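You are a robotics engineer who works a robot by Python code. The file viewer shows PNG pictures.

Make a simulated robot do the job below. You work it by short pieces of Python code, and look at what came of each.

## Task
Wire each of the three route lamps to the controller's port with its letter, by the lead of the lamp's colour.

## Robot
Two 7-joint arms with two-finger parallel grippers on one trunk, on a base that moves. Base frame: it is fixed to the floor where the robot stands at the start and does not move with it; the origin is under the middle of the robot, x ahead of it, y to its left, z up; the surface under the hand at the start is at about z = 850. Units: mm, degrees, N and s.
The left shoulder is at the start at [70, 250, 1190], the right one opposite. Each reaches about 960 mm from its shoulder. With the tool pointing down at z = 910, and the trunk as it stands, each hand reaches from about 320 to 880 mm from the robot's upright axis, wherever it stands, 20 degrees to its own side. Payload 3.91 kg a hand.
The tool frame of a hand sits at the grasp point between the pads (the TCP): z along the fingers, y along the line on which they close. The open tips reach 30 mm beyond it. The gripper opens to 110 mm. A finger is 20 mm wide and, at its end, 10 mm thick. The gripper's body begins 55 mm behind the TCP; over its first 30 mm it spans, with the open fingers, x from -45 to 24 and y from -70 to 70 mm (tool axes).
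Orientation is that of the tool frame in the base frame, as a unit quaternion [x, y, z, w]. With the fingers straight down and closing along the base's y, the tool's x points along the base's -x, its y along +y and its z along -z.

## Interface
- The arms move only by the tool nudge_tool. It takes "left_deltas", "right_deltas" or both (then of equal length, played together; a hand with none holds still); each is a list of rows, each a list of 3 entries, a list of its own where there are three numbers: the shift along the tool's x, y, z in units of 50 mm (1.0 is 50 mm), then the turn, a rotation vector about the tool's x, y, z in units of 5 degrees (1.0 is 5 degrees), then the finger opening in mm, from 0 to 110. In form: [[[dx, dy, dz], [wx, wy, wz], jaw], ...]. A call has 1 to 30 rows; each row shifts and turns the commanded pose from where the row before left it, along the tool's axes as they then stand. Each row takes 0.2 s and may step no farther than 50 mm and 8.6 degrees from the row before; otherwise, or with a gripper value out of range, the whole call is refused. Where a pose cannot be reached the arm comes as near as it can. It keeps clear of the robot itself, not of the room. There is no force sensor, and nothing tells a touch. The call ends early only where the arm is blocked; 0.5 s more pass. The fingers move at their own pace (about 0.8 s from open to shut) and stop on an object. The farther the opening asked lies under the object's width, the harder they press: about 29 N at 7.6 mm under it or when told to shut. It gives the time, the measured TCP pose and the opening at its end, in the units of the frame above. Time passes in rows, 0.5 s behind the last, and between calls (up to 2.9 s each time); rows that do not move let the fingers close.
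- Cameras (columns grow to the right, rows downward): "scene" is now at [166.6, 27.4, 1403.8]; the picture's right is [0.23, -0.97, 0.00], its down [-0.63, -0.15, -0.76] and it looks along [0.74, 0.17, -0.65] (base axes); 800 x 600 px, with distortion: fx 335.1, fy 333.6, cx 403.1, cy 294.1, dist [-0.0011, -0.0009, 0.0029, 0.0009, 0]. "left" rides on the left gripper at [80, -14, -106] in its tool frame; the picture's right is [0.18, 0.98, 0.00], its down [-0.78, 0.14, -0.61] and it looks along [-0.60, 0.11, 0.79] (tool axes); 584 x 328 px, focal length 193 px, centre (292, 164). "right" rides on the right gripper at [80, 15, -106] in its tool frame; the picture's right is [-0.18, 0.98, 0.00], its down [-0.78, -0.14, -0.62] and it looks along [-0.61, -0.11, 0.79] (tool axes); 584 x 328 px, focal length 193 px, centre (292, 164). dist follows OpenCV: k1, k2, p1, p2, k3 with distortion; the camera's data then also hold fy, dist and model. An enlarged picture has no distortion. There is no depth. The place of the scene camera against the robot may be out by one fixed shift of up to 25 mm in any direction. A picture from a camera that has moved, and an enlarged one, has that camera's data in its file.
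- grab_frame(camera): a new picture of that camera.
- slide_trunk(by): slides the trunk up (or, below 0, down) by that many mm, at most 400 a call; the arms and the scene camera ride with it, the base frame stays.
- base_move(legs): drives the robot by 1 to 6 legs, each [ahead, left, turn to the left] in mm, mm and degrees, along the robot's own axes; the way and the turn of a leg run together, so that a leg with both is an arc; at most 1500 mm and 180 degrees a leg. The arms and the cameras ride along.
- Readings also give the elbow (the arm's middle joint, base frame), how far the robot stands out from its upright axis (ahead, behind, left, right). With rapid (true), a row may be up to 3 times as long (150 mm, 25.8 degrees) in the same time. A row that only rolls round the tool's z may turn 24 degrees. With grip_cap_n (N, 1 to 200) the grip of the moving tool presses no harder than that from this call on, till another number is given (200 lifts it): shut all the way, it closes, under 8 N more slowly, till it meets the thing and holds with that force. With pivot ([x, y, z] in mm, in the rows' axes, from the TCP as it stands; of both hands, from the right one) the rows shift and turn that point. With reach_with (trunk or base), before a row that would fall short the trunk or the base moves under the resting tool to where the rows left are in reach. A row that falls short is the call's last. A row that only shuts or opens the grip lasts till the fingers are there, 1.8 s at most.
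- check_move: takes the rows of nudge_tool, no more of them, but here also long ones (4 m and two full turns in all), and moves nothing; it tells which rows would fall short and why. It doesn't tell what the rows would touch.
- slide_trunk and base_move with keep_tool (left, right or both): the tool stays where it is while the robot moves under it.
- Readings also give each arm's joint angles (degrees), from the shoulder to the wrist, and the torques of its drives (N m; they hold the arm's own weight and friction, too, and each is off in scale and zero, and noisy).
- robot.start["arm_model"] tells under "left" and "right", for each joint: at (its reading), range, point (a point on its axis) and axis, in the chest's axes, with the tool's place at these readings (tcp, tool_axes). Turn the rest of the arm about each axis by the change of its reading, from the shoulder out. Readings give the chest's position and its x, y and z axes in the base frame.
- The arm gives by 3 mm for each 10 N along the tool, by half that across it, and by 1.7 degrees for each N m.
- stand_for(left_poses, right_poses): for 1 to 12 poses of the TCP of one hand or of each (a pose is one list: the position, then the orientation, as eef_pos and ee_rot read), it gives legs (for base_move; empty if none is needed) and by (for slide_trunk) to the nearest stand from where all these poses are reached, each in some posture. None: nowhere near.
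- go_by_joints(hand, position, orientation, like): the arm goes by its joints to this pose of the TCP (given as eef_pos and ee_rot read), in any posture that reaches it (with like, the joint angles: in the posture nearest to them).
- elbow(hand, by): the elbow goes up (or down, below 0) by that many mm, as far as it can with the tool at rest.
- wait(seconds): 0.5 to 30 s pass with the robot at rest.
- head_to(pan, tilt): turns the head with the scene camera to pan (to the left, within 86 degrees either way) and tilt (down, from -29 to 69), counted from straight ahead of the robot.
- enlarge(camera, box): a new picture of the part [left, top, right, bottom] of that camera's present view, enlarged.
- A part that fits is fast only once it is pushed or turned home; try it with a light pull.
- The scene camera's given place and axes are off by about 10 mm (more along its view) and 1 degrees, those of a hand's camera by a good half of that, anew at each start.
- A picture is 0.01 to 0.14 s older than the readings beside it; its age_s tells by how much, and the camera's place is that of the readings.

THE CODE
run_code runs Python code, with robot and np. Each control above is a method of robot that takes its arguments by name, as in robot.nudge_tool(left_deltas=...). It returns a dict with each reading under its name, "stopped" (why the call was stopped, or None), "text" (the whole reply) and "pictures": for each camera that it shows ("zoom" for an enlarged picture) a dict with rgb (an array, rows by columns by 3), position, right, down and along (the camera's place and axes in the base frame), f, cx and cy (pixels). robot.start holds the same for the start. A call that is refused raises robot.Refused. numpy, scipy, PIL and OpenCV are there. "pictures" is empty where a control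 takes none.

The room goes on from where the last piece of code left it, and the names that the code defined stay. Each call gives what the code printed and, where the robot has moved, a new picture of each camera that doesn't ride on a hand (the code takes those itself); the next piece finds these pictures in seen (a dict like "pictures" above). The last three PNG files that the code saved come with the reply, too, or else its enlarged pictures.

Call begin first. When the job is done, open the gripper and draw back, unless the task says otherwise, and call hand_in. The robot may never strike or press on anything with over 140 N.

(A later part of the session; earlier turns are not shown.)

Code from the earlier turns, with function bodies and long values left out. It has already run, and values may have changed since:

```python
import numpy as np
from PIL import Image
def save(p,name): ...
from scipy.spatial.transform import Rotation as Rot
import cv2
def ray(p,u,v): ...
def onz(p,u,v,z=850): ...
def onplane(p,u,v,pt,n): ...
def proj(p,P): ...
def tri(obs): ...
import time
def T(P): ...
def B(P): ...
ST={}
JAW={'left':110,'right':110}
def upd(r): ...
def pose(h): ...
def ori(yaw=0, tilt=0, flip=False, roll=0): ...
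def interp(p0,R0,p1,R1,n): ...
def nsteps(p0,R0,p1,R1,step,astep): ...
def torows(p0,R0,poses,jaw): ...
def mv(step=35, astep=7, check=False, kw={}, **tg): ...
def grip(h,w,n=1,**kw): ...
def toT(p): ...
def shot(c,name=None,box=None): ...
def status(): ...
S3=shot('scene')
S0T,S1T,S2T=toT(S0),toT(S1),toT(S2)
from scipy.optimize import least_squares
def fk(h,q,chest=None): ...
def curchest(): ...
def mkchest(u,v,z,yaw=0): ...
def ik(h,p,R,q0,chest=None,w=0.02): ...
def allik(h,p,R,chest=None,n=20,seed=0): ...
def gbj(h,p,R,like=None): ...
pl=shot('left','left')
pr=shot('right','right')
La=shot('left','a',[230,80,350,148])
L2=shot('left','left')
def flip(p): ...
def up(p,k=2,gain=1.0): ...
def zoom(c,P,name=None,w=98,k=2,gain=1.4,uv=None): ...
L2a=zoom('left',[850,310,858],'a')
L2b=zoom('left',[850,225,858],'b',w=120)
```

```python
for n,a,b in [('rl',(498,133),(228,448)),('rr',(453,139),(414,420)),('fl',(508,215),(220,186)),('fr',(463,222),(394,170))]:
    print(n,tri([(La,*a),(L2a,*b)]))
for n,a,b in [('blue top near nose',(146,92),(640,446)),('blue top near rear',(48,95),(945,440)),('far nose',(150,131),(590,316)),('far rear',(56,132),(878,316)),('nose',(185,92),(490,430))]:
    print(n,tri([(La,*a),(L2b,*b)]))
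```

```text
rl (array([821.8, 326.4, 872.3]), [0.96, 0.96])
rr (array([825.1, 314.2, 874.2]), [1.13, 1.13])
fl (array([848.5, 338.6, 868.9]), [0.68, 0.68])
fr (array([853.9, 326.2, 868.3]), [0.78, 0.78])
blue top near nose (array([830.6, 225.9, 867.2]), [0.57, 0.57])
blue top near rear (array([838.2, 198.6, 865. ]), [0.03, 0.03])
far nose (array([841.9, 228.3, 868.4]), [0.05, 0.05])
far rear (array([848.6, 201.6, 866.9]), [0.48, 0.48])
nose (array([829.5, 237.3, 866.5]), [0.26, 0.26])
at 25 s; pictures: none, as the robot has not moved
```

```python
mv(left=([800,290,1050],ori(0,5)))
mv(left=([520,330,1150],ori(-120,0))); status()
L3=shot('left'); save(up(flip(L3),2,1.3),'a.png')
```

```text
OFF left [227.2 -31.9 -79. ] 96.8 4, 0.06, -0.14, -0.05]
right_elbow: [533.6, -259.2, 1284.2]
left joints allow a turn about the tool's z of: [0.0, -340.0]
trunk travel left (down, up): [-724.0, 216.0]
robot x, y, heading: [4.5, -3.3, 16.2]
stands out: [841.0, 290.0, 548.0, 471.0]
chest position: [4.8, 3.4, 1281.0]
chest axes: [[0.9606, 0.2778, -0.005], [-0.2778, 0.9606, -0.0004], [0.0047, 0.0017, 1.0]]
head pan, tilt: [0.1, 45.0]
left [ 747.2  298.1 1071. ] z [0.08, -0.02, -1.0] x [-0.92, 0.39, -0.08] w 110.2 elbow [ 399.6  478.4 1285.9] q [90.8, 36.7, -94.4, 68.5, -89.5, 81.9, -171.8]
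right [ 799.9 -230.8 1062.1] z [0.08, 0.0, -1.0] x [-1.0, 0.0, -0.08] w 110.0 elbow [ 443.6 -393.9 1284.2] q [90.6, 24.3, -96.3, 53.1, -88.3, 81.0, -150.5]
base [ 3.4 -4.4] 0.5 chest [   5.5    2.  1281. ] t 28.0
at 28 s; pictures: scene, a.png
```

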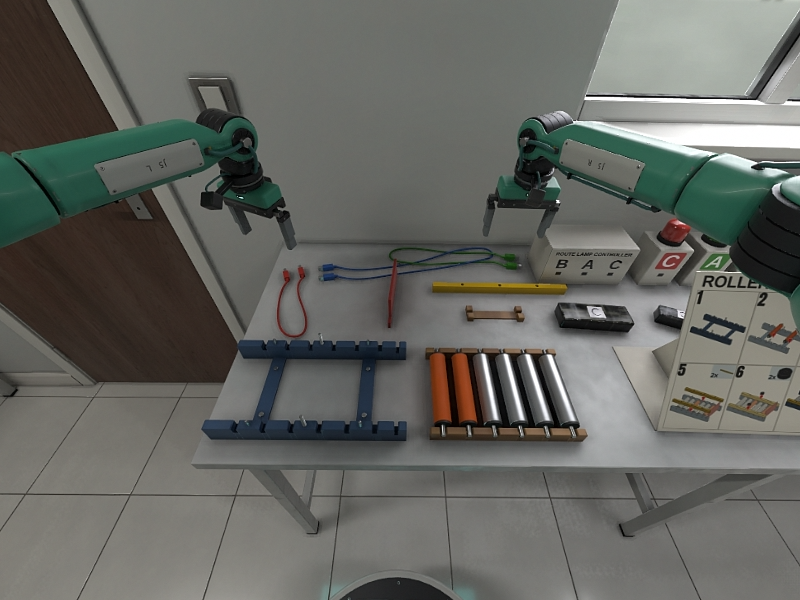

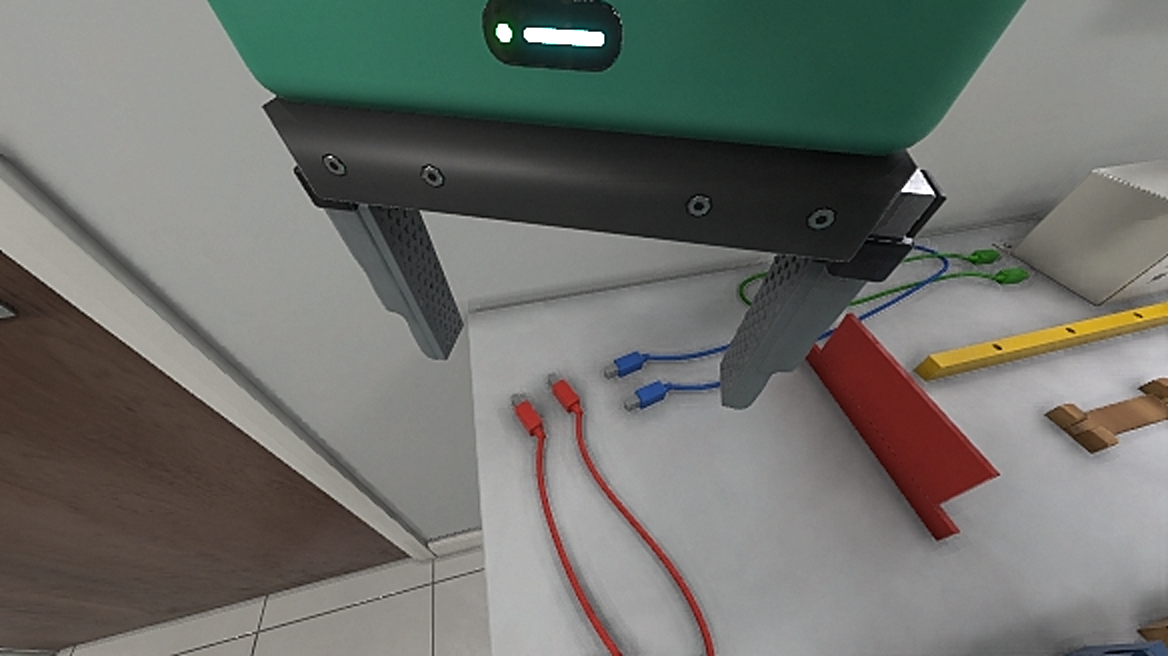

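```python
mv(left=([620,330,1150],ori(60,0)))
mv(left=([560,330,1120],ori(170,10))); status()
L3=shot('left'); save(up(flip(L3),2,1.3),'a.png')
```

```text
OFF left [-2.6 -1.3 -0.9] 0.2 , 0.07, -0.01, 0.04]
right_elbow: [537.6, -259.1, 1289.0]
left joints allow a turn about the tool's z of: [90.0, -250.0]
trunk travel left (down, up): [-724.0, 216.0]
robot x, y, heading: [4.5, -3.3, 16.2]
stands out: [841.0, 290.0, 631.0, 470.0]
chest position: [5.2, 2.3, 1290.7]
chest axes: [[0.9606, 0.2778, -0.0048], [-0.2778, 0.9606, -0.0005], [0.0044, 0.0018, 1.0]]
head pan, tilt: [0.1, 45.0]
left [ 562.   329.  1121.3] z [-0.18, 0.03, -0.98] x [0.97, -0.16, -0.18] w 110.2 elbow [ 308.9  568.  1322.5] q [98.3, 54.8, -97.9, 99.9, -79.8, 96.2, 34.9]
right [ 798.9 -229.5 1061.5] z [0.08, 0.0, -1.0] x [-1.0, 0.0, -0.08] w 110.0 elbow [ 445.3 -393.5 1288.2] q [90.0, 24.1, -96.5, 52.8, -88.5, 80.4, -150.6]
base [ 3.4 -4.4] 0.5 chest [   5.     1.3 1289. ] t 34.7
at 35 s; pictures: scene, a.png
```

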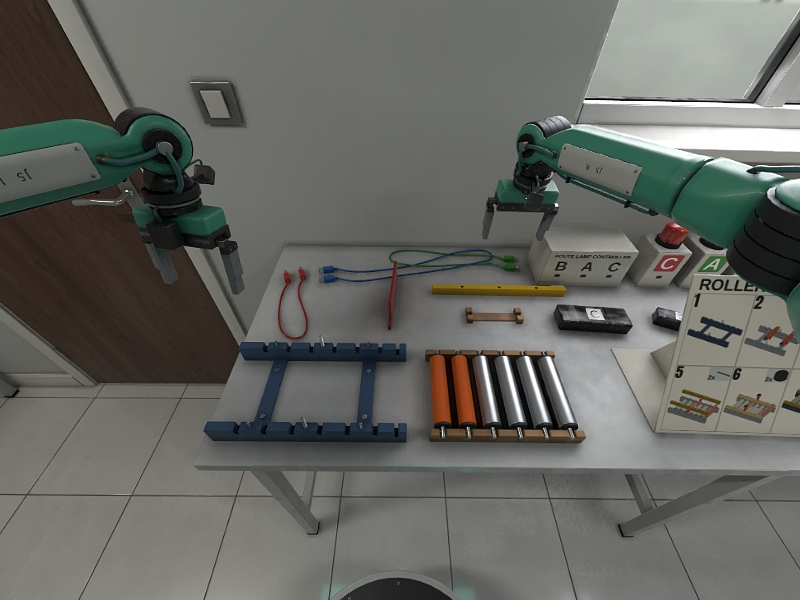

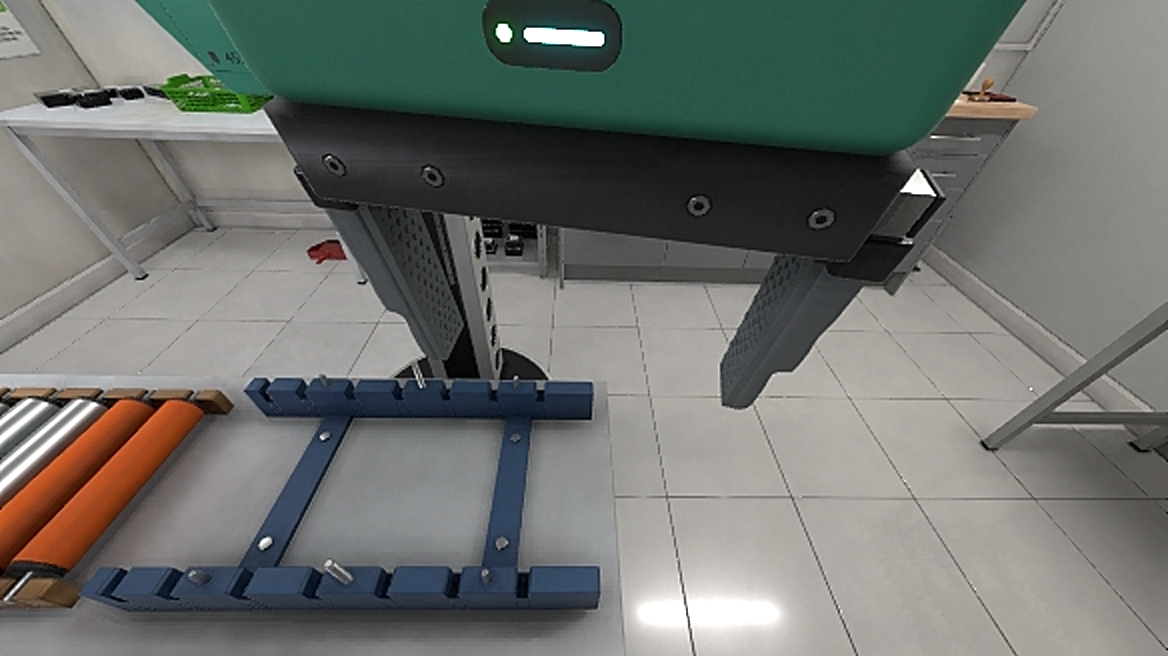

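```python
mv(left=([560,330,1250],ori(60,10)),right=([600,-280,1250],ori(0,10)))
for h,p in(('left',[600,280,1270]),('right',[600,-280,1270])):
    q,e=ik(h,np.array(p,float),ori(0,15),[100,45,-90,95,90,-90,45]); print(q,e)
    gbj(h,p,ori(0,15),q)
status()
```

```text
OFF left [-3.  -0.5  1.1] 0.6 ints allow a turn about the tool's z of: [100.0, -240.0]
right joints allow a turn about the tool's z of: [300.0, -40.0]
trunk travel left (down, up): [-724.0, 216.0]
robot x, y, heading: [4.5, -3.3, 16.2]
stands out: [631.0, 290.0, 644.0, 629.0]
chest position: [5.2, 1.6, 1289.3]
chest axes: [[0.9606, 0.2778, -0.0036], [-0.2778, 0.9606, -0.0001], [0.0035, 0.0011, 1.0]]
head pan, tilt: [0.1, 45.0]
[106.2  52.1 -86.5 103.5  91.8 -94.   51.1] 0.0014408392793486629
[106.6  52.8 -86.5 103.6  91.9 -94.6  51.4] 0.0015036027993105433
left [ 601.3  278.7 1270.6] z [0.26, 0.0, -0.97] x [-0.97, -0.0, -0.26] w 110.2 elbow [ 320.5  556.2 1356. ] q [103.8, 52.1, -83.3, 104.2, 90.6, -95.5, 51.8]
right [ 600.1 -278.  1270.5] z [0.26, -0.0, -0.97] x [-0.97, -0.0, -0.26] w 110.0 elbow [ 322.5 -559.5 1350.9] q [102.8, 53.2, -81.7, 105.0, 89.9, -96.7, 51.9]
base [ 3.4 -4.4] 0.5 chest [   4.3    1.6 1292.4] t 49.8
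at 50 s; pictures: scene
```

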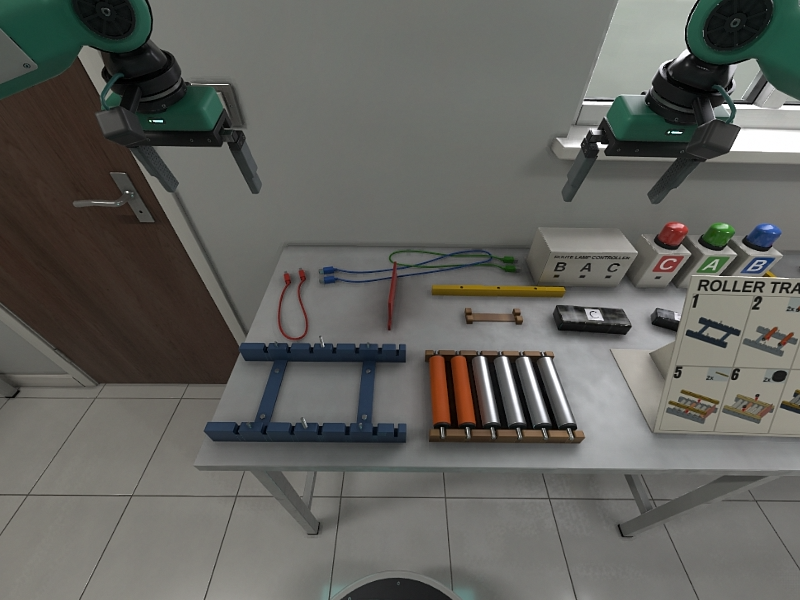

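```python
def goto_base(u,v,yaw=0,**kw):
    x=ST['robot x, y, heading']; cur=T([x[0],x[1],0])[:2]; hd=x[2]-15.7
    d=Rot.from_euler('z',-hd,degrees=True).apply([u-cur[0],v-cur[1],0])
    return upd(robot.base_move(legs=[[float(d[0]),float(d[1]),float(yaw-hd)]],**kw))
def trunk(z,**kw):
    return upd(robot.slide_trunk(by=float(z-ST['chest position'][2]),**kw))
trunk(1370)
goto_base(50,-520); status()
S4=shot('scene')
```

```text
left [ 646.9 -234.3 1347.9] z [0.26, -0.0, -0.97] x [-0.97, 0.0, -0.26] w 110.2 elbow [ 365.1   42.8 1433. ] q [104.5, 52.0, -83.5, 104.0, 91.0, -95.7, 51.7]
right [ 641.7 -794.8 1347.5] z [0.26, -0.0, -0.97] x [-0.97, 0.01, -0.26] w 110.0 elbow [  360.6 -1071.4  1432.7] q [104.4, 53.4, -83.1, 104.7, 91.1, -96.1, 51.8]
base [  40.6 -506.2] 0.2 chest [  48.9 -510.1 1364.7] t 54.9
at 55 s; pictures: scene
```

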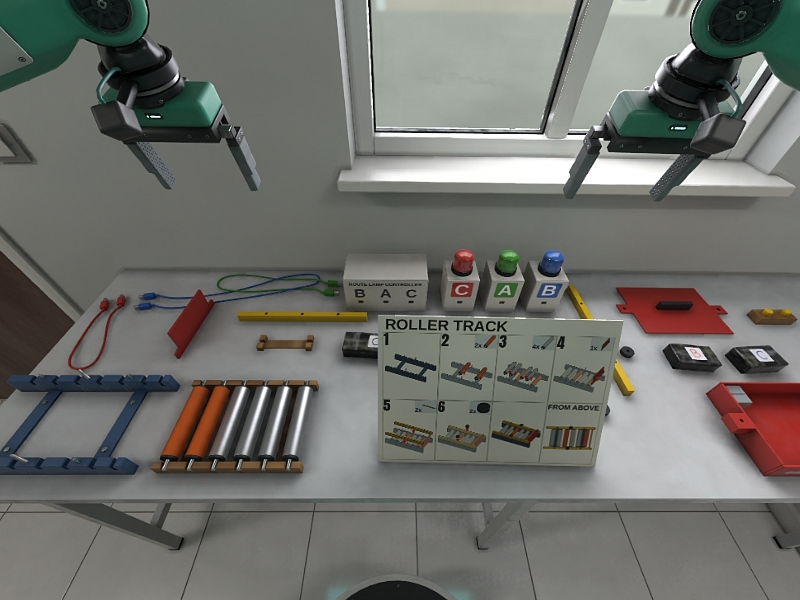

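```python
mv(left=([700,-380,1260],ori(-10,0)),right=([680,-720,1280],ori(0,0))); status()
L4=up(flip(shot('left')),2,1.3); save(L4,'a.png')
R4=up(flip(shot('right')),2,1.3); save(R4,'b.png')
```

```text
OFF left [-1.3 -1.4 -2.3] 0.2 w a turn about the tool's z of: [210.0, -130.0]
right joints allow a turn about the tool's z of: [120.0, -220.0]
trunk travel left (down, up): [-800.0, 140.0]
robot x, y, heading: [176.1, -476.2, 15.9]
stands out: [709.0, 290.0, 497.0, 562.0]
chest position: [186.3, -478.3, 1366.6]
chest axes: [[0.9626, 0.2709, -0.0046], [-0.2709, 0.9626, 0.0003], [0.0045, 0.0009, 1.0]]
head pan, tilt: [0.1, 45.0]
left [ 698.7 -381.4 1257.7] z [0.0, 0.0, -1.0] x [-0.98, 0.17, -0.0] w 110.2 elbow [ 472.8  -89.5 1408.3] q [96.5, 28.5, -87.2, 84.5, 94.7, -96.3, 46.4]
right [ 680.7 -719.2 1280.5] z [0.0, -0.0, -1.0] x [-1.0, 0.0, -0.0] w 110.0 elbow [ 433.5 -996.9 1415.4] q [98.3, 39.0, -86.4, 90.5, 96.3, -98.6, 52.3]
base [  40.7 -506.1] 0.2 chest [  49.9 -510.9 1366.6] t 57.3
at 57 s; pictures: scene, a.png, b.png
```

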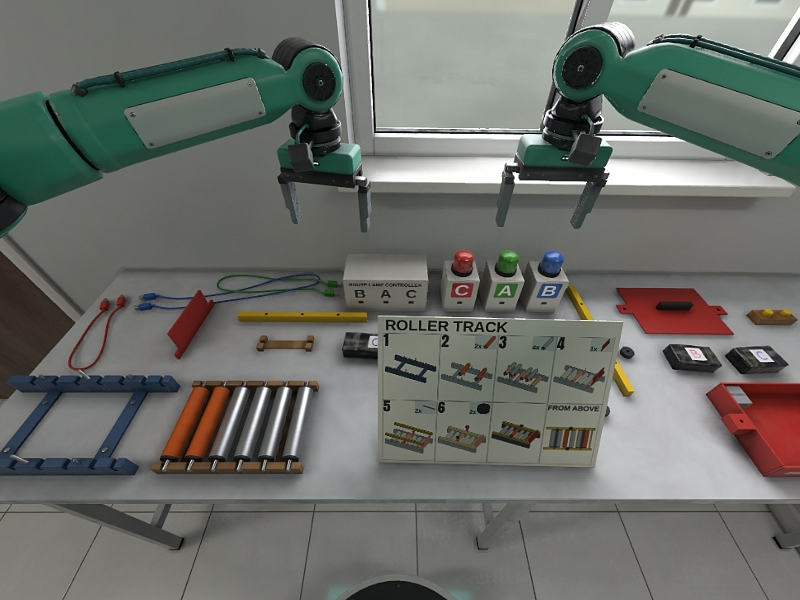

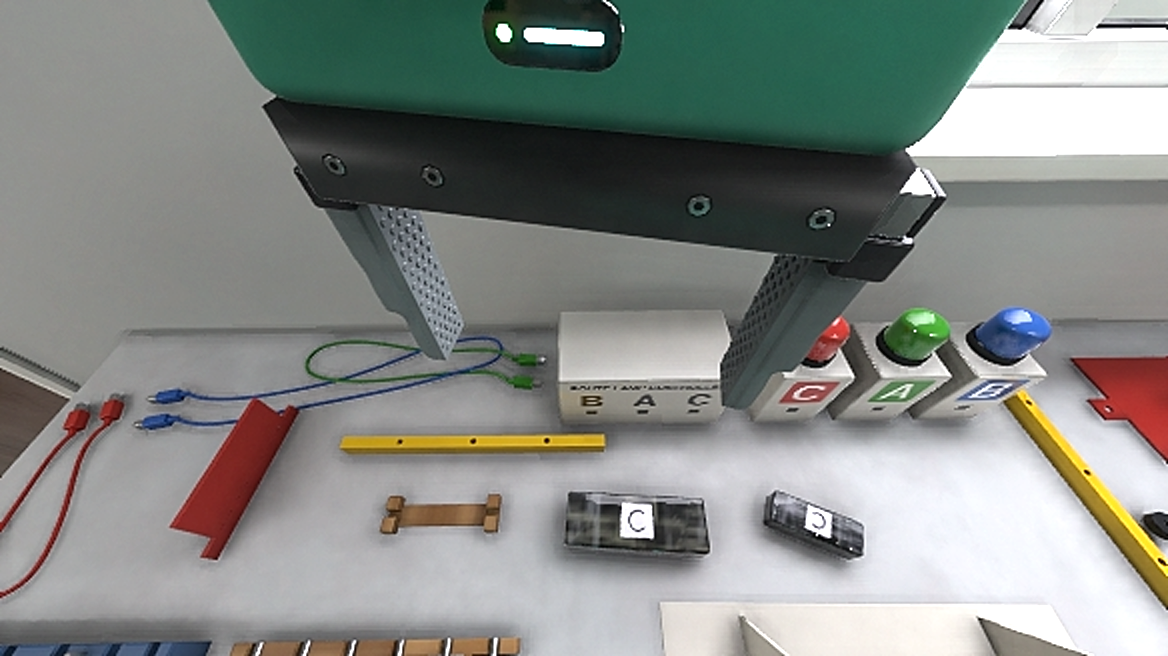

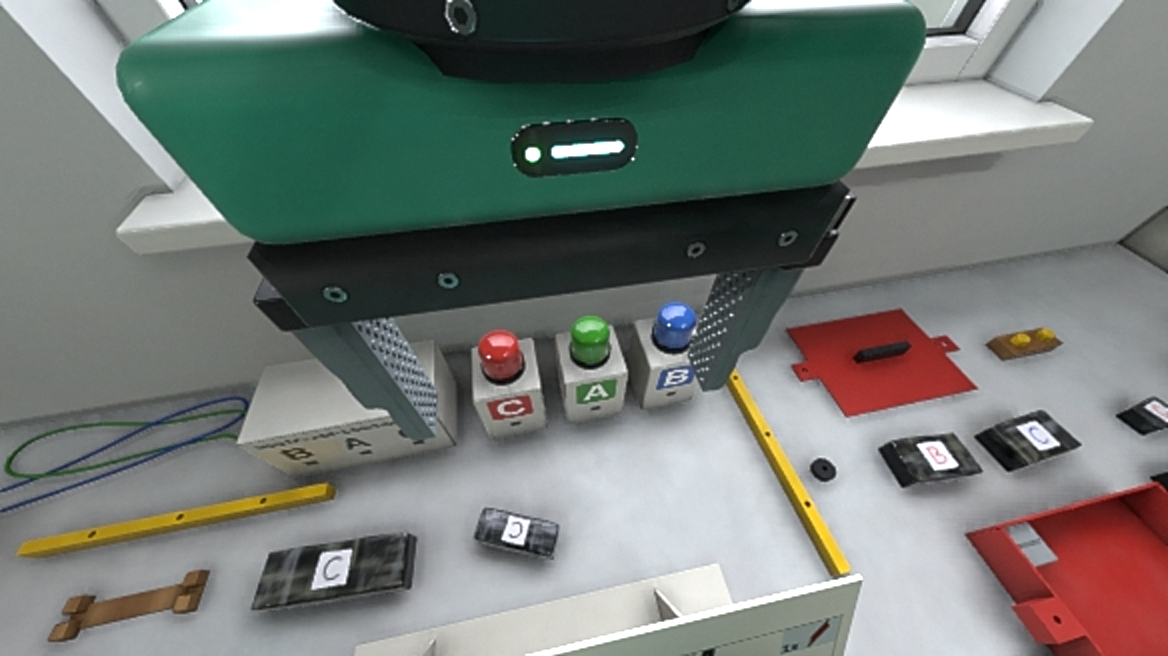

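```python
for p in (L4,R4):
    tp,tR=p['tool']
    print(p['cam'],tR.T@(p['position']-tp),np.round(tR.T@p['along'],3).tolist(),p['f'],p['cx'],p['cy'])
    for y in(55,-55):
        for x in (10,-10): print(x,y,proj(p,tp+tR@np.array([x,y,30])))
    for y in(60,-60): print('body',proj(p,tp+tR@np.array([24,y,-55])))
for n,(u,v,z) in dict(ctrlL=(562,421,850),ctrlR=(718,420,850),lampC=(752,420,850),yelR=(605,450,850),blkFL=(566,549,850),sb=(661,602,850)).items(): print(n,onz(L4,u,v,z))
for n,(u,v,z) in dict(ctrlL=(292,474,850),ctrlR=(455,446,850),lampC=(492,439,850),yelR=(334,497,850),sb=(357,646,850),sbR=(720,566,850)).items(): print(n,onz(R4,u,v,z))
```

```text
left [  78.9  -14.8 -106.2] [-0.606, 0.11, 0.788] 385.8 582.5 326.5
10 55 [443.7 377.4]
-10 55 [461.9 338.3]
10 -55 [720.8 423. ]
-10 -55 [718.9 377.4]
body [281.7 224.9]
body [887.8 300.5]
right [  79.2   14.1 -105.6] [-0.605, -0.11, 0.789] 385.8 582.5 326.5
10 55 [441.5 420.9]
-10 55 [443.7 375.3]
10 -55 [719.5 376. ]
-10 -55 [701.5 336.9]
body [271.3 295.9]
body [881.2 222.1]
ctrlL [ 850.9 -351.3  850. ]
ctrlR [ 853.6 -573.1  850. ]
lampC [ 853.8 -621.4  850. ]
yelR [ 809.4 -411.1  850. ]
blkFL [ 691.9 -362.1  850. ]
sb [ 642.2 -466.8  850. ]
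ctrlL [ 833.8 -347.6  850. ]
ctrlR [ 834.1 -564.1  850. ]
lampC [ 835.2 -616.2  850. ]
yelR [ 792.6 -409.8  850. ]
sb [ 629.7 -465.9  850. ]
sbR [ 629.6 -876.9  850. ]
at 57 s; pictures: none, as the robot has not moved
```

```python
print('signTR',tri([(R4,858,580),(S4,623,321)]))
print('signTL',tri([(S3,634,347),(S4,378,316),(S0T,688,248)]))
print('sill',tri([(R4,118,233),(S4,338,182)]), tri([(R4,1090,120),(S4,795,186)]))
CAL={'left':[],'right':[]}
def collect(h):
    f=shot(h); 
    CAL[h].append(dict(tool=pose(h),rep=(f['position'],f['right'],f['down'],f['along']),pics=[shot(h,None,b) for b in ([146,0,438,164],[0,0,292,164],[292,0,584,164])]))
mv(left=([600,-150,1280],ori(0,0)))
for p,R in [([680,-640,1250],ori(0,0)),([740,-600,1180],ori(20,0)),([760,-520,1130],ori(0,10)),([740,-500,1200],ori(-35,0)),([760,-700,1180],ori(45,5)),([780,-760,1150],ori(70,0)),([700,-600,1250],ori(10,-15)),([760,-600,1200],ori(0,0,roll=20)),([760,-560,1180],ori(0,0,roll=-20)),([800,-600,1120],ori(0,-5)),([720,-520,1220],ori(-70,0)),([760,-620,1180],ori(-10,25))]:
    mv(right=(p,R),step=30); collect('right')
status()
```

```text
signTR (array([ 591.4, -882.5, 1116.1]), [12.3, 12.3])
signTL (array([ 580.9, -467.6, 1131.5]), [3.34, 7.41, 4.16])
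sill (array([ 941.2, -358.8, 1187.4]), [14.76, 14.76]) (array([ 1075.1, -1591.9,  1120.9]), [8.12, 8.12])
OFF left [-2.7  0.8  2.4] 0.1  0.0, -0.11]
right_elbow: [687.9, -841.7, 1417.7]
left joints allow a turn about the tool's z of: [210.0, -130.0]
trunk travel left (down, up): [-800.0, 140.0]
robot x, y, heading: [176.1, -476.2, 15.9]
stands out: [690.0, 290.0, 670.0, 559.0]
chest position: [184.8, -478.3, 1365.4]
chest axes: [[0.9626, 0.271, -0.0038], [-0.271, 0.9626, -0.0008], [0.0034, 0.0018, 1.0]]
head pan, tilt: [0.1, 45.0]
OFF right [2.3 3.  1.4] 0.6 .4, 0.02]
right_elbow: [710.3, -749.1, 1356.2]
right joints allow a turn about the tool's z of: [130.0, -210.0]
trunk travel left (down, up): [-800.0, 140.0]
robot x, y, heading: [176.1, -476.2, 15.9]
stands out: [773.0, 290.0, 671.0, 481.0]
chest position: [185.8, -476.6, 1368.0]
chest axes: [[0.9626, 0.2709, -0.0043], [-0.2709, 0.9626, -0.0011], [0.0039, 0.0022, 1.0]]
head pan, tilt: [0.1, 45.0]
left [ 597.1 -150.6 1282.8] z [-0.0, -0.0, -1.0] x [-1.0, -0.0, 0.0] w 110.2 elbow [ 314.1   85.7 1403.6] q [98.5, 62.2, -84.8, 104.7, 97.2, -101.0, 43.3]
right [ 758.7 -618.5 1178.8] z [0.41, -0.07, -0.91] x [-0.89, 0.15, -0.42] w 110.0 elbow [ 477.4 -916.9 1410.6] q [97.2, 25.7, -102.9, 88.0, 72.3, -73.3, 76.5]
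base [  40.7 -506.1] 0.2 chest [  48.  -508.8 1369.7] t 82.9
at 83 s; pictures: scene, 120_zoom.png, 121_zoom.png, 122_zoom.png
```

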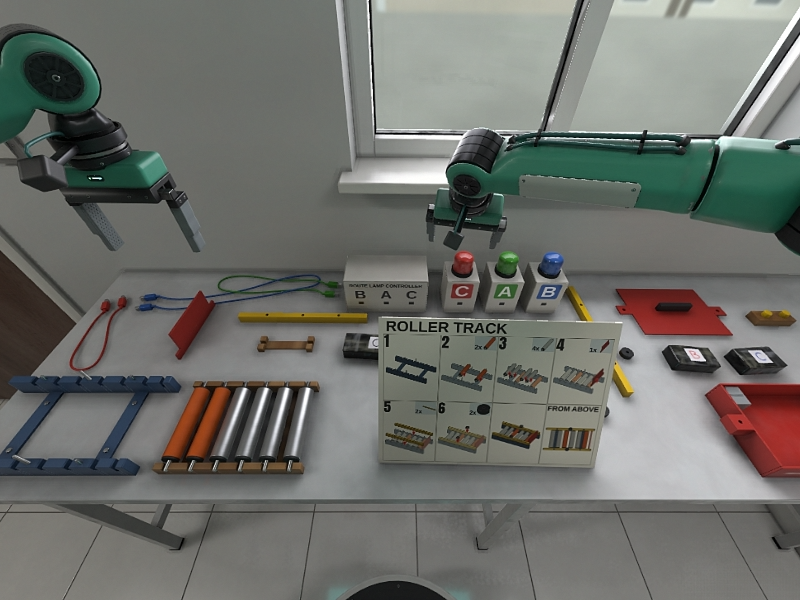

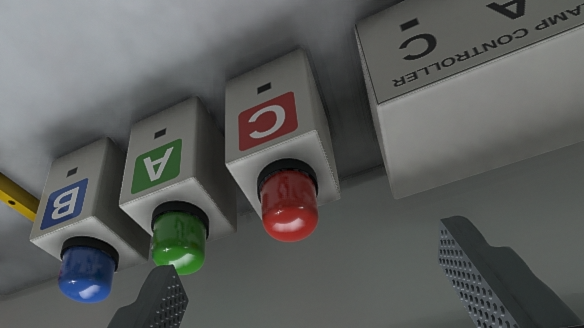

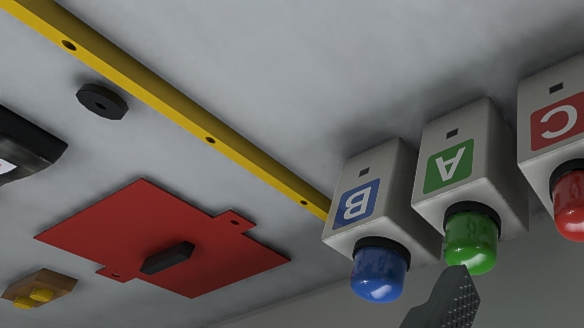

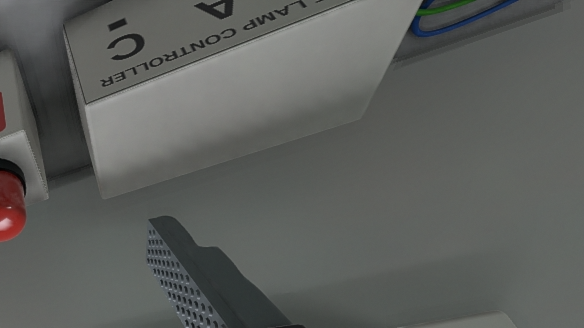

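```python
def mv(step=35,astep=7,check=False,kw={},tol=4.5,**tg):
    cur={h:pose(h) for h in tg}
    tg={h:(cur[h][0] if v[0] is None else np.array(v[0],float), cur[h][1] if v[1] is None else v[1]) for h,v in tg.items()}
    n=max(nsteps(*cur[h],*tg[h],step,astep) for h in tg)
    rows={h:torows(*cur[h],interp(*cur[h],*tg[h],n),JAW[h]) for h in tg}
    if check:
        r=robot.check_move(**{h+'_deltas':rows[h][:30] for h in tg}); print(r['text']); return r
    for i in range(0,n,30):
        r=upd(robot.nudge_tool(**{h+'_deltas':rows[h][i:i+30] for h in tg},**kw))
        if r['stopped']: break
    for h in tg:
        p,R=pose(h); e=np.linalg.norm(p-tg[h][0]); a=np.degrees(Rot.from_matrix(R.T@tg[h][1]).magnitude())
        if e>tol or a>1.5: print('OFF',h,p-tg[h][0],round(a,1),ST[h+'_joint angles'])
        if e>25 or a>8 or r['stopped']: print(r['text']); raise RuntimeError('move fell short')
    return r
mv(right=([720,-700,1290],ori(0,0)))
mv(right=([600,-880,1300],ori(0,0)))
for p,R in [([680,-440,1260],ori(0,0)),([740,-450,1180],ori(-20,0)),([760,-500,1130],ori(0,10)),([740,-540,1200],ori(35,0)),([760,-400,1180],ori(-45,5)),([780,-380,1130],ori(-70,0)),([700,-500,1250],ori(-10,-15)),([760,-500,1200],ori(0,0,roll=-20)),([760,-520,1180],ori(0,0,roll=20)),([800,-560,1120],ori(0,-5)),([740,-600,1220],ori(70,0)),([760,-500,1180],ori(10,20))]:
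    mv(left=(p,R),step=30); collect('left')
status()
save(shot('scene'),'a.png')
```

```text
left [ 760.5 -501.5 1180.4] z [0.33, 0.06, -0.94] x [-0.93, -0.16, -0.34] w 110.2 elbow [ 506.8 -194.1 1404. ] q [95.1, 12.6, -99.2, 76.4, 77.2, -78.1, 76.3]
right [ 598.6 -881.1 1298.2] z [0.0, 0.0, -1.0] x [-1.0, 0.0, -0.0] w 110.0 elbow [  306.6 -1108.1  1429.4] q [107.5, 62.7, -94.2, 103.6, 100.3, -98.9, 41.6]
base [  40.7 -506.1] 0.2 chest [  49.2 -511.4 1371.1] t 112.8
at 113 s; pictures: scene, a.png
```

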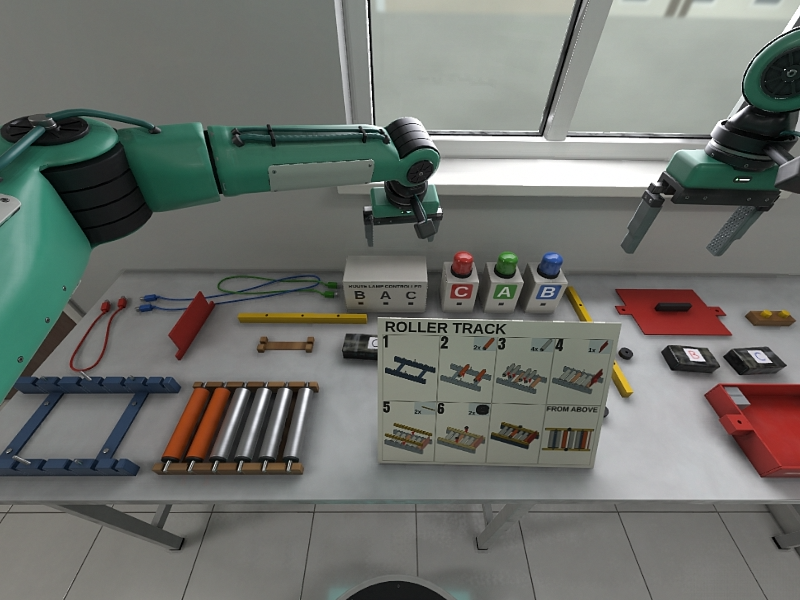

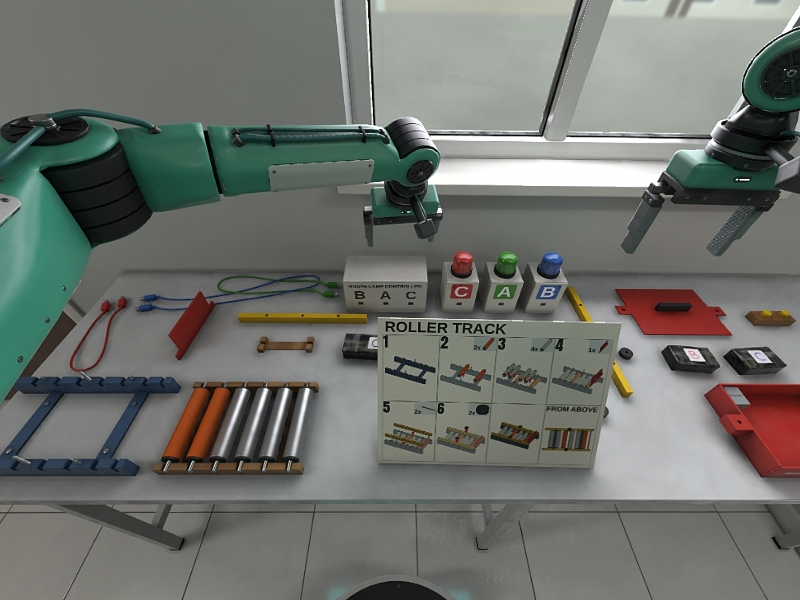

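```python
NOM={}
for h in CAL:
    ts=[];Rs=[]
    for c in CAL[h]:
        tp,tR=c['tool']; ts.append(tR.T@(c['rep'][0]-tp)); Rs.append(tR.T@np.array(c['rep'][1:]).T)
    Rm=Rot.from_matrix(Rs).mean(); NOM[h]=(np.mean(ts,0),Rm.as_matrix())
    print(h,np.mean(ts,0),np.round(np.std(ts,0),2).tolist(),np.round(np.degrees((Rm.inv()*Rot.from_matrix(Rs)).magnitude()),2).tolist())
sift=cv2.SIFT_create(contrastThreshold=0.015)
for h in CAL:
    # mask of the gripper: normalised coords that hardly change across views
    for c in CAL[h]:
        xs=[];ds=[]
        for k,p in enumerate(c['pics']):
            g=cv2.cvtColor(p['rgb'],cv2.COLOR_RGB2GRAY)
            kp,d=sift.detectAndCompute(g,None)
            if d is None: continue
            for a,b in zip(kp,d):
                u,v=a.pt
                x=(u-p['cx'])/p['f']; y=(v-p['cy'])/p['f']
                if k==0 and abs(x)>0.38: continue
                if k>0 and abs(x)<=0.38: continue
                if y>-0.26 and 0.25<abs(x)<0.75: continue
                if a.size>14: continue
                xs.append((x,y)); ds.append(b)
        c['x']=np.array(xs); d=np.array(ds); c['d']=np.sqrt(d/d.sum(1,keepdims=True)).astype(np.float32)
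    print([len(c['x']) for c in CAL[h]])
print({k:v for k,v in CAL['left'][0]['pics'][0].items() if k in('f','cx','cy')})
```

```text
left [  79.9  -14.1 -105.3] [0.95, 1.04, 0.79] [0.08, 0.1, 0.04, 0.06, 0.28, 0.26, 0.2, 0.09, 0.34, 0.03, 0.06, 0.14]
right [  79.4   14.3 -105.8] [0.88, 1.02, 0.67] [0.07, 0.13, 0.17, 0.11, 0.2, 0.16, 0.13, 0.11, 0.15, 0.17, 0.2, 0.11]
[552, 326, 421, 467, 313, 238, 473, 385, 508, 405, 328, 406]
[739, 617, 526, 595, 703, 337, 732, 512, 755, 514, 410, 436]
{'f': 385.9, 'cx': 292.0, 'cy': 328.0}
at 113 s; pictures: none, as the robot has not moved
```

```python
views=[(h,c) for h in('left','right') for c in CAL[h]]
for h,c in views:
    c['xn']=np.c_[c['x']+0.25/385.9,np.ones(len(c['x']))]   # sift has +0.25 px bias; centre convention -0.5
    c['C0']=c['rep'][0]; c['R0']=Rot.from_matrix(np.array(c['rep'][1:]).T).as_matrix()
bf=cv2.BFMatcher()
pairs=[]
for i in range(len(views)):
    for j in range(i+1,len(views)):
        a,b=views[i][1],views[j][1]
        m=bf.knnMatch(a['d'],b['d'],k=2)
        m=[(x.queryIdx,x.trainIdx) for x,y in m if x.distance<0.75*y.distance]
        if not m: continue
        m=np.array(m)
        da=a['xn'][m[:,0]]@a['R0'].T; db=b['xn'][m[:,1]]@b['R0'].T
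        da/=np.linalg.norm(da,axis=1)[:,None]; db/=np.linalg.norm(db,axis=1)[:,None]
        n=np.cross(da,db); nn=np.linalg.norm(n,axis=1); bl=b['C0']-a['C0']
        dist=np.abs(n@bl)/nn
        s=np.einsum('ij,ij->i',np.cross(bl,db),n)/nn**2
        P=a['C0']+da*s[:,None]
        ok=(dist<25)&(s>150)&(s<900)&(P[:,2]>800)&(P[:,2]<1150)&(nn>0.08)
        for k in np.where(ok)[0]: pairs.append((i,j,m[k,0],m[k,1]))
pairs=np.array(pairs); print(len(pairs))
XA=np.array([views[i][1]['xn'][k] for i,j,k,l in pairs]); XB=np.array([views[j][1]['xn'][l] for i,j,k,l in pairs])
hi=np.array([0 if h=='left' else 1 for h,c in views])
def baseposes(src):
    Ps=[];Rs=[]
    for h,c in views:
        if src=='tool': tp,tR=c['tool']
        else:
            tR=c['R0']@NOM[h][1].T; tp=c['C0']-tR@NOM[h][0]
        Ps.append(tp);Rs.append(tR)
    return np.array(Ps),np.array(Rs)
def solve(src,free,sel,x0=None,sp=0.7,sr=0.08):
    Ps,Rs=baseposes(src) if isinstance(src,str) else src; N=len(views)
    def cams(x):
        t=np.array([NOM['left'][0],NOM['right'][0]])+x[:6].reshape(2,3)
        Rc=np.array([NOM['left'][1],NOM['right'][1]])@Rot.from_rotvec(np.radians(x[6:12].reshape(2,3))).as_matrix()
        P,R=Ps,Rs
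        if free:
            e=x[12:].reshape(N,6); P=Ps+e[:,:3]; R=Rot.from_rotvec(np.radians(e[:,3:])).as_matrix()@Rs
        return P+np.einsum('nij,nj->ni',R,t[hi]), R@Rc[hi]
    def res(x,s=sel):
        C,R=cams(x); I,J=pairs[s,0],pairs[s,1]
        da=np.einsum('nij,nj->ni',R[I],XA[s]); db=np.einsum('nij,nj->ni',R[J],XB[s]); bl=C[J]-C[I]
        na=np.cross(bl,db); nb=np.cross(bl,da)
        e=np.einsum('ij,ij->i',da,na)
        ga=np.einsum('nji,nj->ni',R[I],na)[:,:2]; gb=np.einsum('nji,nj->ni',R[J],nb)[:,:2]
        return 385.9*e/np.sqrt((ga**2).sum(1)+(gb**2).sum(1))
    def f(x):
        r=res(x); r=np.sign(r)*np.sqrt(np.log1p((r/0.5)**2))
        pr=[x[:6]/8,x[6:12]/1.0]
        if free: pr.append((x[12:].reshape(N,6)/np.array([sp]*3+[sr]*3)).ravel())
        return np.concatenate([r]+pr)
    n=12+(6*N if free else 0); xx=np.zeros(n)
    if x0 is not None: xx[:len(x0)]=x0[:n]
    s=least_squares(f,xx,max_nfev=40)
    return s.x,res(s.x,np.ones(len(pairs),bool)),cams(s.x),s
allsel=np.ones(len(pairs),bool)
for src in('tool','cam'):
    x0=np.zeros(12); x0[0]=-6; x0[3]=6
    x,r,_,_=solve(src,False,allsel,x0); print(src,np.round(x,2).tolist(),np.median(np.abs(r)))
```

```text
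10679
tool [6.0, -3.19, -0.38, 2.03, -3.71, -11.93, 0.05, 0.2, 0.02, -0.45, -0.36, 0.36] 0.6044786583937333
cam [7.1, -2.89, 1.18, 4.49, -5.71, -9.71, -0.12, 0.1, -0.1, -0.75, -0.04, 0.26] 0.6630978592805027
at 113 s; pictures: none, as the robot has not moved
```

```python
t0=time.time()
Pt,Rt_=baseposes('tool'); Pc,Rc_=baseposes('cam')
Pm=(Pt+Pc)/2; Rm=np.array([Rot.from_matrix([a,b]).mean().as_matrix() for a,b in zip(Rt_,Rc_)])
x,r,_,_=solve((Pm,Rm),False,allsel,np.zeros(12)); print(np.round(x,2).tolist(),np.median(np.abs(r)))
sel=np.abs(r)<3
idx=np.where(sel)[0]; rng=np.random.default_rng(0); sel=np.zeros(len(pairs),bool); sel[rng.choice(idx,min(6000,len(idx)),replace=False)]=True
x,r,CC,s=solve((Pm,Rm),True,sel,x,sp=0.6,sr=0.08); print(np.round(x[:12],2).tolist(),np.median(np.abs(r)),time.time()-t0)
cov=np.linalg.inv(s.jac.T@s.jac); print(np.round(np.sqrt(np.diag(cov))[:12],2).tolist())
e=x[12:].reshape(-1,6); print(np.round(e.std(0),2).tolist())
print('tool err',np.round((Pm+e[:,:3]-Pt).std(0),2).tolist(),'cam err',np.round((Pm+e[:,:3]-Pc).std(0),2).tolist())
HE={h:(NOM[h][0]+x[3*i:3*i+3],NOM[h][1]@Rot.from_rotvec(np.radians(x[6+3*i:9+3*i])).as_matrix()) for i,h in enumerate(('left','right'))}
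for p in (L4,R4):
    h=p['cam']; q=dict(p); q['position']=HE[h][0]; Rc=HE[h][1]; q['right']=-Rc[:,0]; q['down']=-Rc[:,1]; q['along']=Rc[:,2]; q['cx']+=1; q['cy']+=1
    print(h,HE[h][0],[proj(q,[xx,y,30]) for y in(55,-55) for xx in(10,-10)])
```

```text
[6.5, -3.22, 0.74, 3.45, -4.58, -10.28, -0.05, 0.17, -0.06, -0.66, -0.2, 0.3] 0.47806741649133705
[5.37, -2.16, -0.22, 1.58, -5.69, -11.32, 0.11, 0.06, -0.29, -0.52, -0.04, 0.11] 0.1584308418593671 7.741714715957642
[0.56, 0.49, 0.72, 0.58, 0.47, 0.73, 0.06, 0.06, 0.08, 0.06, 0.06, 0.08]
[0.3, 0.44, 0.46, 0.04, 0.04, 0.04]
tool err [0.51, 0.65, 0.56] cam err [0.6, 0.69, 0.58]
left [  85.2  -16.3 -105.6] [array([447.2, 362.2]), array([464.9, 325. ]), array([717.6, 407. ]), array([716.3, 363.6])]
right [  81.     8.6 -117.1] [array([436.9, 437. ]), array([439.3, 393. ]), array([699.7, 392.7]), array([683.9, 354.8])]
at 113 s; pictures: none, as the robot has not moved
```

```python
def fixcam(p):
    # p in table frame with reported pose; returns calibrated picture
    h=p['cam']; tp,tR=p['tool']
    R0=Rot.from_matrix(np.array([p['right'],p['down'],p['along']]).T).as_matrix()
    cR=R0@NOM[h][1].T; cp=p['position']-cR@NOM[h][0]
    R=Rot.from_matrix([tR,cR]).mean().as_matrix(); P=(tp+cp)/2
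    return setcam(p,P,R)
def setcam(p,P,R):
    q=dict(p); h=p['cam']; q['tool']=(P,R); q['position']=P+R@HE[h][0]; Rc=R@HE[h][1]
    sg=-1 if p.get('flipped') else 1
    q['right'],q['down'],q['along']=sg*Rc[:,0],sg*Rc[:,1],Rc[:,2]; return q
def intool(p): return setcam(p,np.zeros(3),np.eye(3))
def shot(c,name=None,box=None):
    if box is None:
        r=robot.grab_frame(camera=c); p=r['pictures'][c]
    else:
        r=robot.enlarge(camera=c,box=[int(round(b)) for b in box]); p=r['pictures']['zoom']
    p=toT(p); p['cam']=c
    if c!='scene':
        p['cx']-=.5; p['cy']-=.5; p['tool']=pose(c); p=fixcam(p)
    if name: save(p,name+'.png')
    return p
def view(h,name=None,k=2,gain=1.3):
    p=shot(h); p=up(flip(p),k,gain)
    if name: save(p,name+'.png')
    return p
# calibrated pictures of the collection
CP=[]
for n,(h,c) in enumerate(views):
    for p in c['pics']:
        q=dict(p); q['cx']-=.5; q['cy']-=.5; q['position']=CC[0][n]; q['right'],q['down'],q['along']=CC[1][n].T; CP.append(q)
def ortho(p,o,ex,ey,W,H,s):
    # picture of the plane o+ex*a+ey*b, s px per mm
    a,b=np.meshgrid(np.arange(W)/s,np.arange(H)/s)
    P=np.array(o,float)+a[...,None]*np.array(ex,float)+b[...,None]*np.array(ey,float)-p['position']
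    z=P@p['along']; u=p['cx']+p['f']*(P@p['right'])/z; v=p['cy']+p.get('fy',p['f'])*(P@p['down'])/z
    u[z<=0]=-10
    return cv2.remap(p['rgb'],u.astype(np.float32),v.astype(np.float32),cv2.INTER_CUBIC)
# 3D points of good matches
pts=[]
for n in np.where(np.abs(r)<0.3)[0]:
    i,j=pairs[n,:2]; da=CC[1][i]@XA[n]; db=CC[1][j]@XB[n]; da/=np.linalg.norm(da); db/=np.linalg.norm(db)
    nn=np.cross(da,db)
    if np.linalg.norm(nn)<0.2: continue
    bl=CC[0][j]-CC[0][i]; pts.append(CC[0][i]+da*(np.cross(bl,db)@nn)/(nn@nn))
pts=np.array(pts); print(len(pts))
import matplotlib; matplotlib.use('Agg'); import matplotlib.pyplot as plt
fig,ax=plt.subplots(2,1,figsize=(12,12)); ax[0].scatter(-pts[:,1],pts[:,0],c=pts[:,2],s=4,cmap='jet'); ax[0].set_aspect(1); ax[0].grid(); ax[1].scatter(pts[:,0],pts[:,2],s=3); ax[1].set_aspect(1); ax[1].grid(); plt.tight_layout(); plt.savefig('a.png'); plt.close()
```

```text
4413
Traceback (most recent call last):
  File "code27", line 48, in <module>
    import matplotlib; matplotlib.use('Agg'); import matplotlib.pyplot as plt
    ^^^^^^^^^^^^^^^^^
ModuleNotFoundError: No module named 'matplotlib'
at 113 s; pictures: none, as the robot has not moved
```

```python
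m=(pts[:,0]>820)&(pts[:,0]<880)&(pts[:,1]<-360)&(pts[:,1]>-560)&(pts[:,2]>870)&(pts[:,2]<945)
q=pts[m]; print(len(q),np.percentile(q[:,0],[10,25,50,75,90]))
def fitplane(q):
    A=np.c_[np.ones(len(q)),q[:,1]-q[:,1].mean(),q[:,2]-q[:,2].mean()]
    s=least_squares(lambda x:A@x-q[:,0],[np.median(q[:,0]),0,0],loss='cauchy',f_scale=0.7); return s.x,q.mean(0)
x_,c_=fitplane(q); print(np.round(x_,4).tolist(),c_)
for lo,hi_ in((-690,-620),(-790,-715),(-890,-810)):
    m=(pts[:,0]>820)&(pts[:,0]<865)&(pts[:,1]<hi_)&(pts[:,1]>lo)&(pts[:,2]>870)&(pts[:,2]<950)
    x_,c_=fitplane(pts[m]); print(m.sum(),np.round(x_,4).tolist(),c_)
from PIL import ImageDraw
def mosaic(pics,o,ex,ey,W,H,s):
    out=np.zeros((H,W,3),np.uint8)
    for p in pics:
        im=ortho(p,o,ex,ey,W,H,s); m=im.sum(2)>0; out[m]=im[m]
    return out
def grid(im,o,s,stp=50,name=None):
    I=Image.fromarray(im); d=ImageDraw.Draw(I)
    for v in range(int(np.floor(o[1]/stp)*stp),int(o[1]-im.shape[1]/s),-stp):
        d.line([((o[1]-v)*s,0),((o[1]-v)*s,im.shape[0])],fill=(255,255,0),width=1); d.text(((o[1]-v)*s+2,2),str(v),fill=(255,255,255))
    for u in range(int(np.floor(o[0]/stp)*stp),int(o[0]-im.shape[0]/s),-stp):
        d.line([(0,(o[0]-u)*s),(im.shape[1],(o[0]-u)*s)],fill=(255,255,0),width=1); d.text((2,(o[0]-u)*s+2),str(u),fill=(255,255,255))
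    if name: I.save(name+'.png')
    return I
o=[1050,-50,850]
grid(mosaic([CP[1],CP[2],CP[0]],o,[0,-1,0],[-1,0,0],1400,700,1.4),o,1.4,50,'a')
grid(mosaic([CP[37],CP[38],CP[36]],o,[0,-1,0],[-1,0,0],1400,700,1.4),o,1.4,50,'b')
```

```text
112 [839.6 840.1 841.2 842.8 843.7]
[841.2306, -0.0229, -0.0024] [ 841.6 -471.9  912.5]
70 [846.1242, -0.0644, 0.0084] [ 846.4 -662.7  916.6]
16 [847.3528, -0.1836, 0.0055] [ 847.6 -766.2  914. ]
3 [850.4991, 1.3236, -0.088] [ 850.5 -883.4  904.1]
at 113 s; pictures: a.png, b.png
```

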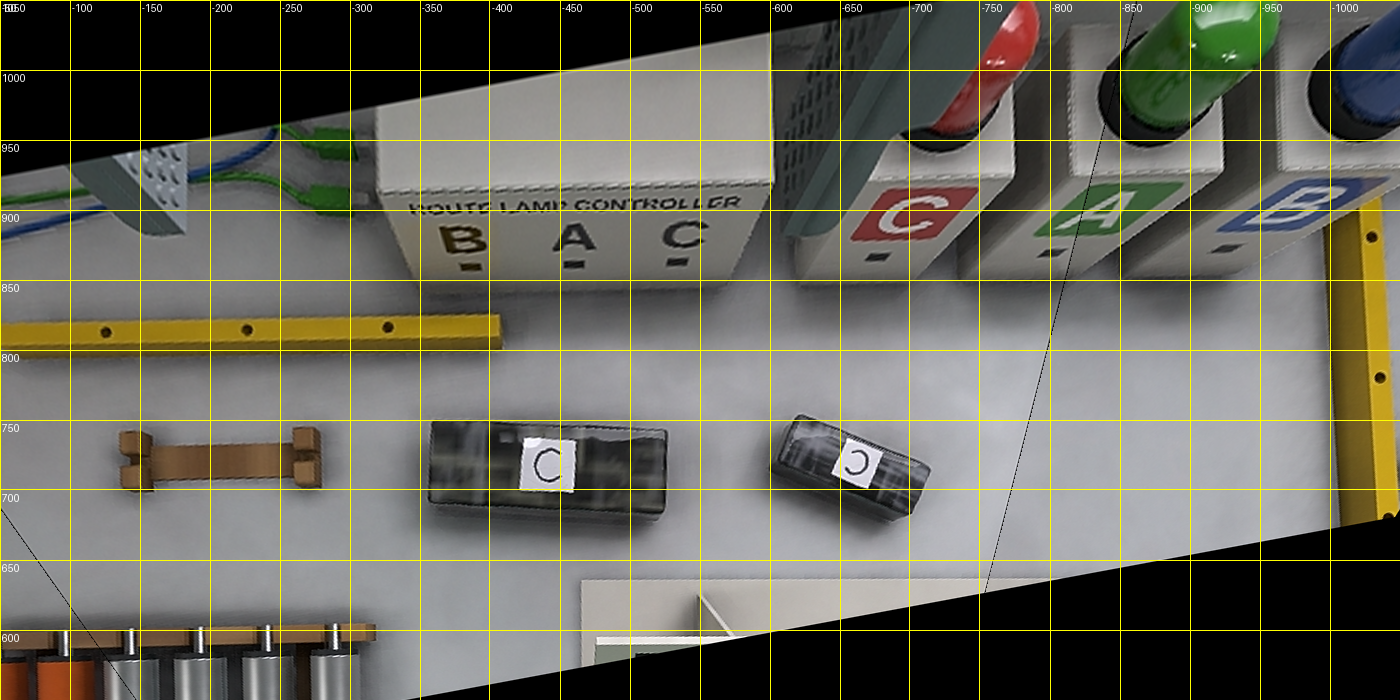

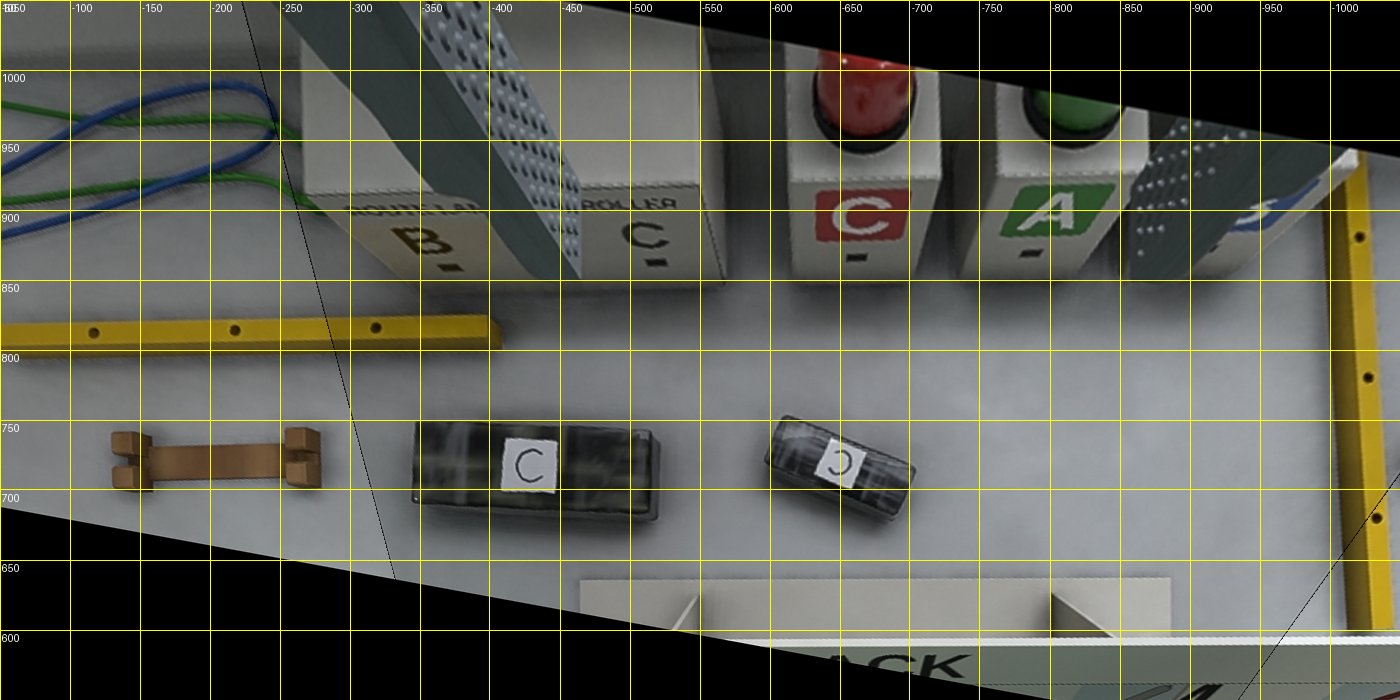

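```python
def facepic(p,u0,v0,z0,W,H,s,slope=0):
    ex=np.array([-slope,-1,0.]); return ortho(p,[u0,v0,z0],ex,[0,0,-1],W,H,s)
def gridface(im,v0,z0,s,stp=20):
    I=Image.fromarray(im); d=ImageDraw.Draw(I)
    for v in range(int(np.floor(v0/stp)*stp),int(v0-im.shape[1]/s),-stp):
        d.line([((v0-v)*s,0),((v0-v)*s,8)],fill=(255,255,0)); d.text(((v0-v)*s+2,8),str(v),fill=(255,255,0))
    for z in range(int(np.floor(z0/10)*10),int(z0-im.shape[0]/s),-10):
        d.line([(0,(z0-z)*s),(8,(z0-z)*s)],fill=(255,255,0)); d.text((10,(z0-z)*s-4),str(z),fill=(255,255,0))
    return np.array(I)
ims=[]
for n in (11,14,23):
    im=np.zeros((360,1440,3),np.uint8)
    for k in(1,2,0):
        a=facepic(CP[3*n+k],838,-330,975,1440,360,2.4,-0.0229); m=a.sum(2)>0; im[m]=a[m]
    ims.append(gridface(im,-330,975,2.4))
Image.fromarray(np.vstack(ims)).save('a.png')
for n,(lo,hi_) in dict(rail=((795,-420),(830,-60)),blk=((680,-530),(750,-350)),blk2=((680,-710),(760,-590)),signbase=((600,-890),(645,-455))).items():
    m=(pts[:,0]>lo[0])&(pts[:,0]<hi_[0])&(pts[:,1]>lo[1])&(pts[:,1]<hi_[1]); print(n,m.sum(),np.percentile(pts[m,2],[5,25,50,75,95]))
```

```text
rail 80 [865.7 871.9 873.2 874.4 879.6]
blk 2052 [883.  884.5 885.2 885.7 887.2]
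blk2 1905 [880.1 881.4 881.8 882.3 883. ]
signbase 7 [849.5 851.5 852.1 852.8 856. ]
at 113 s; pictures: a.png
```

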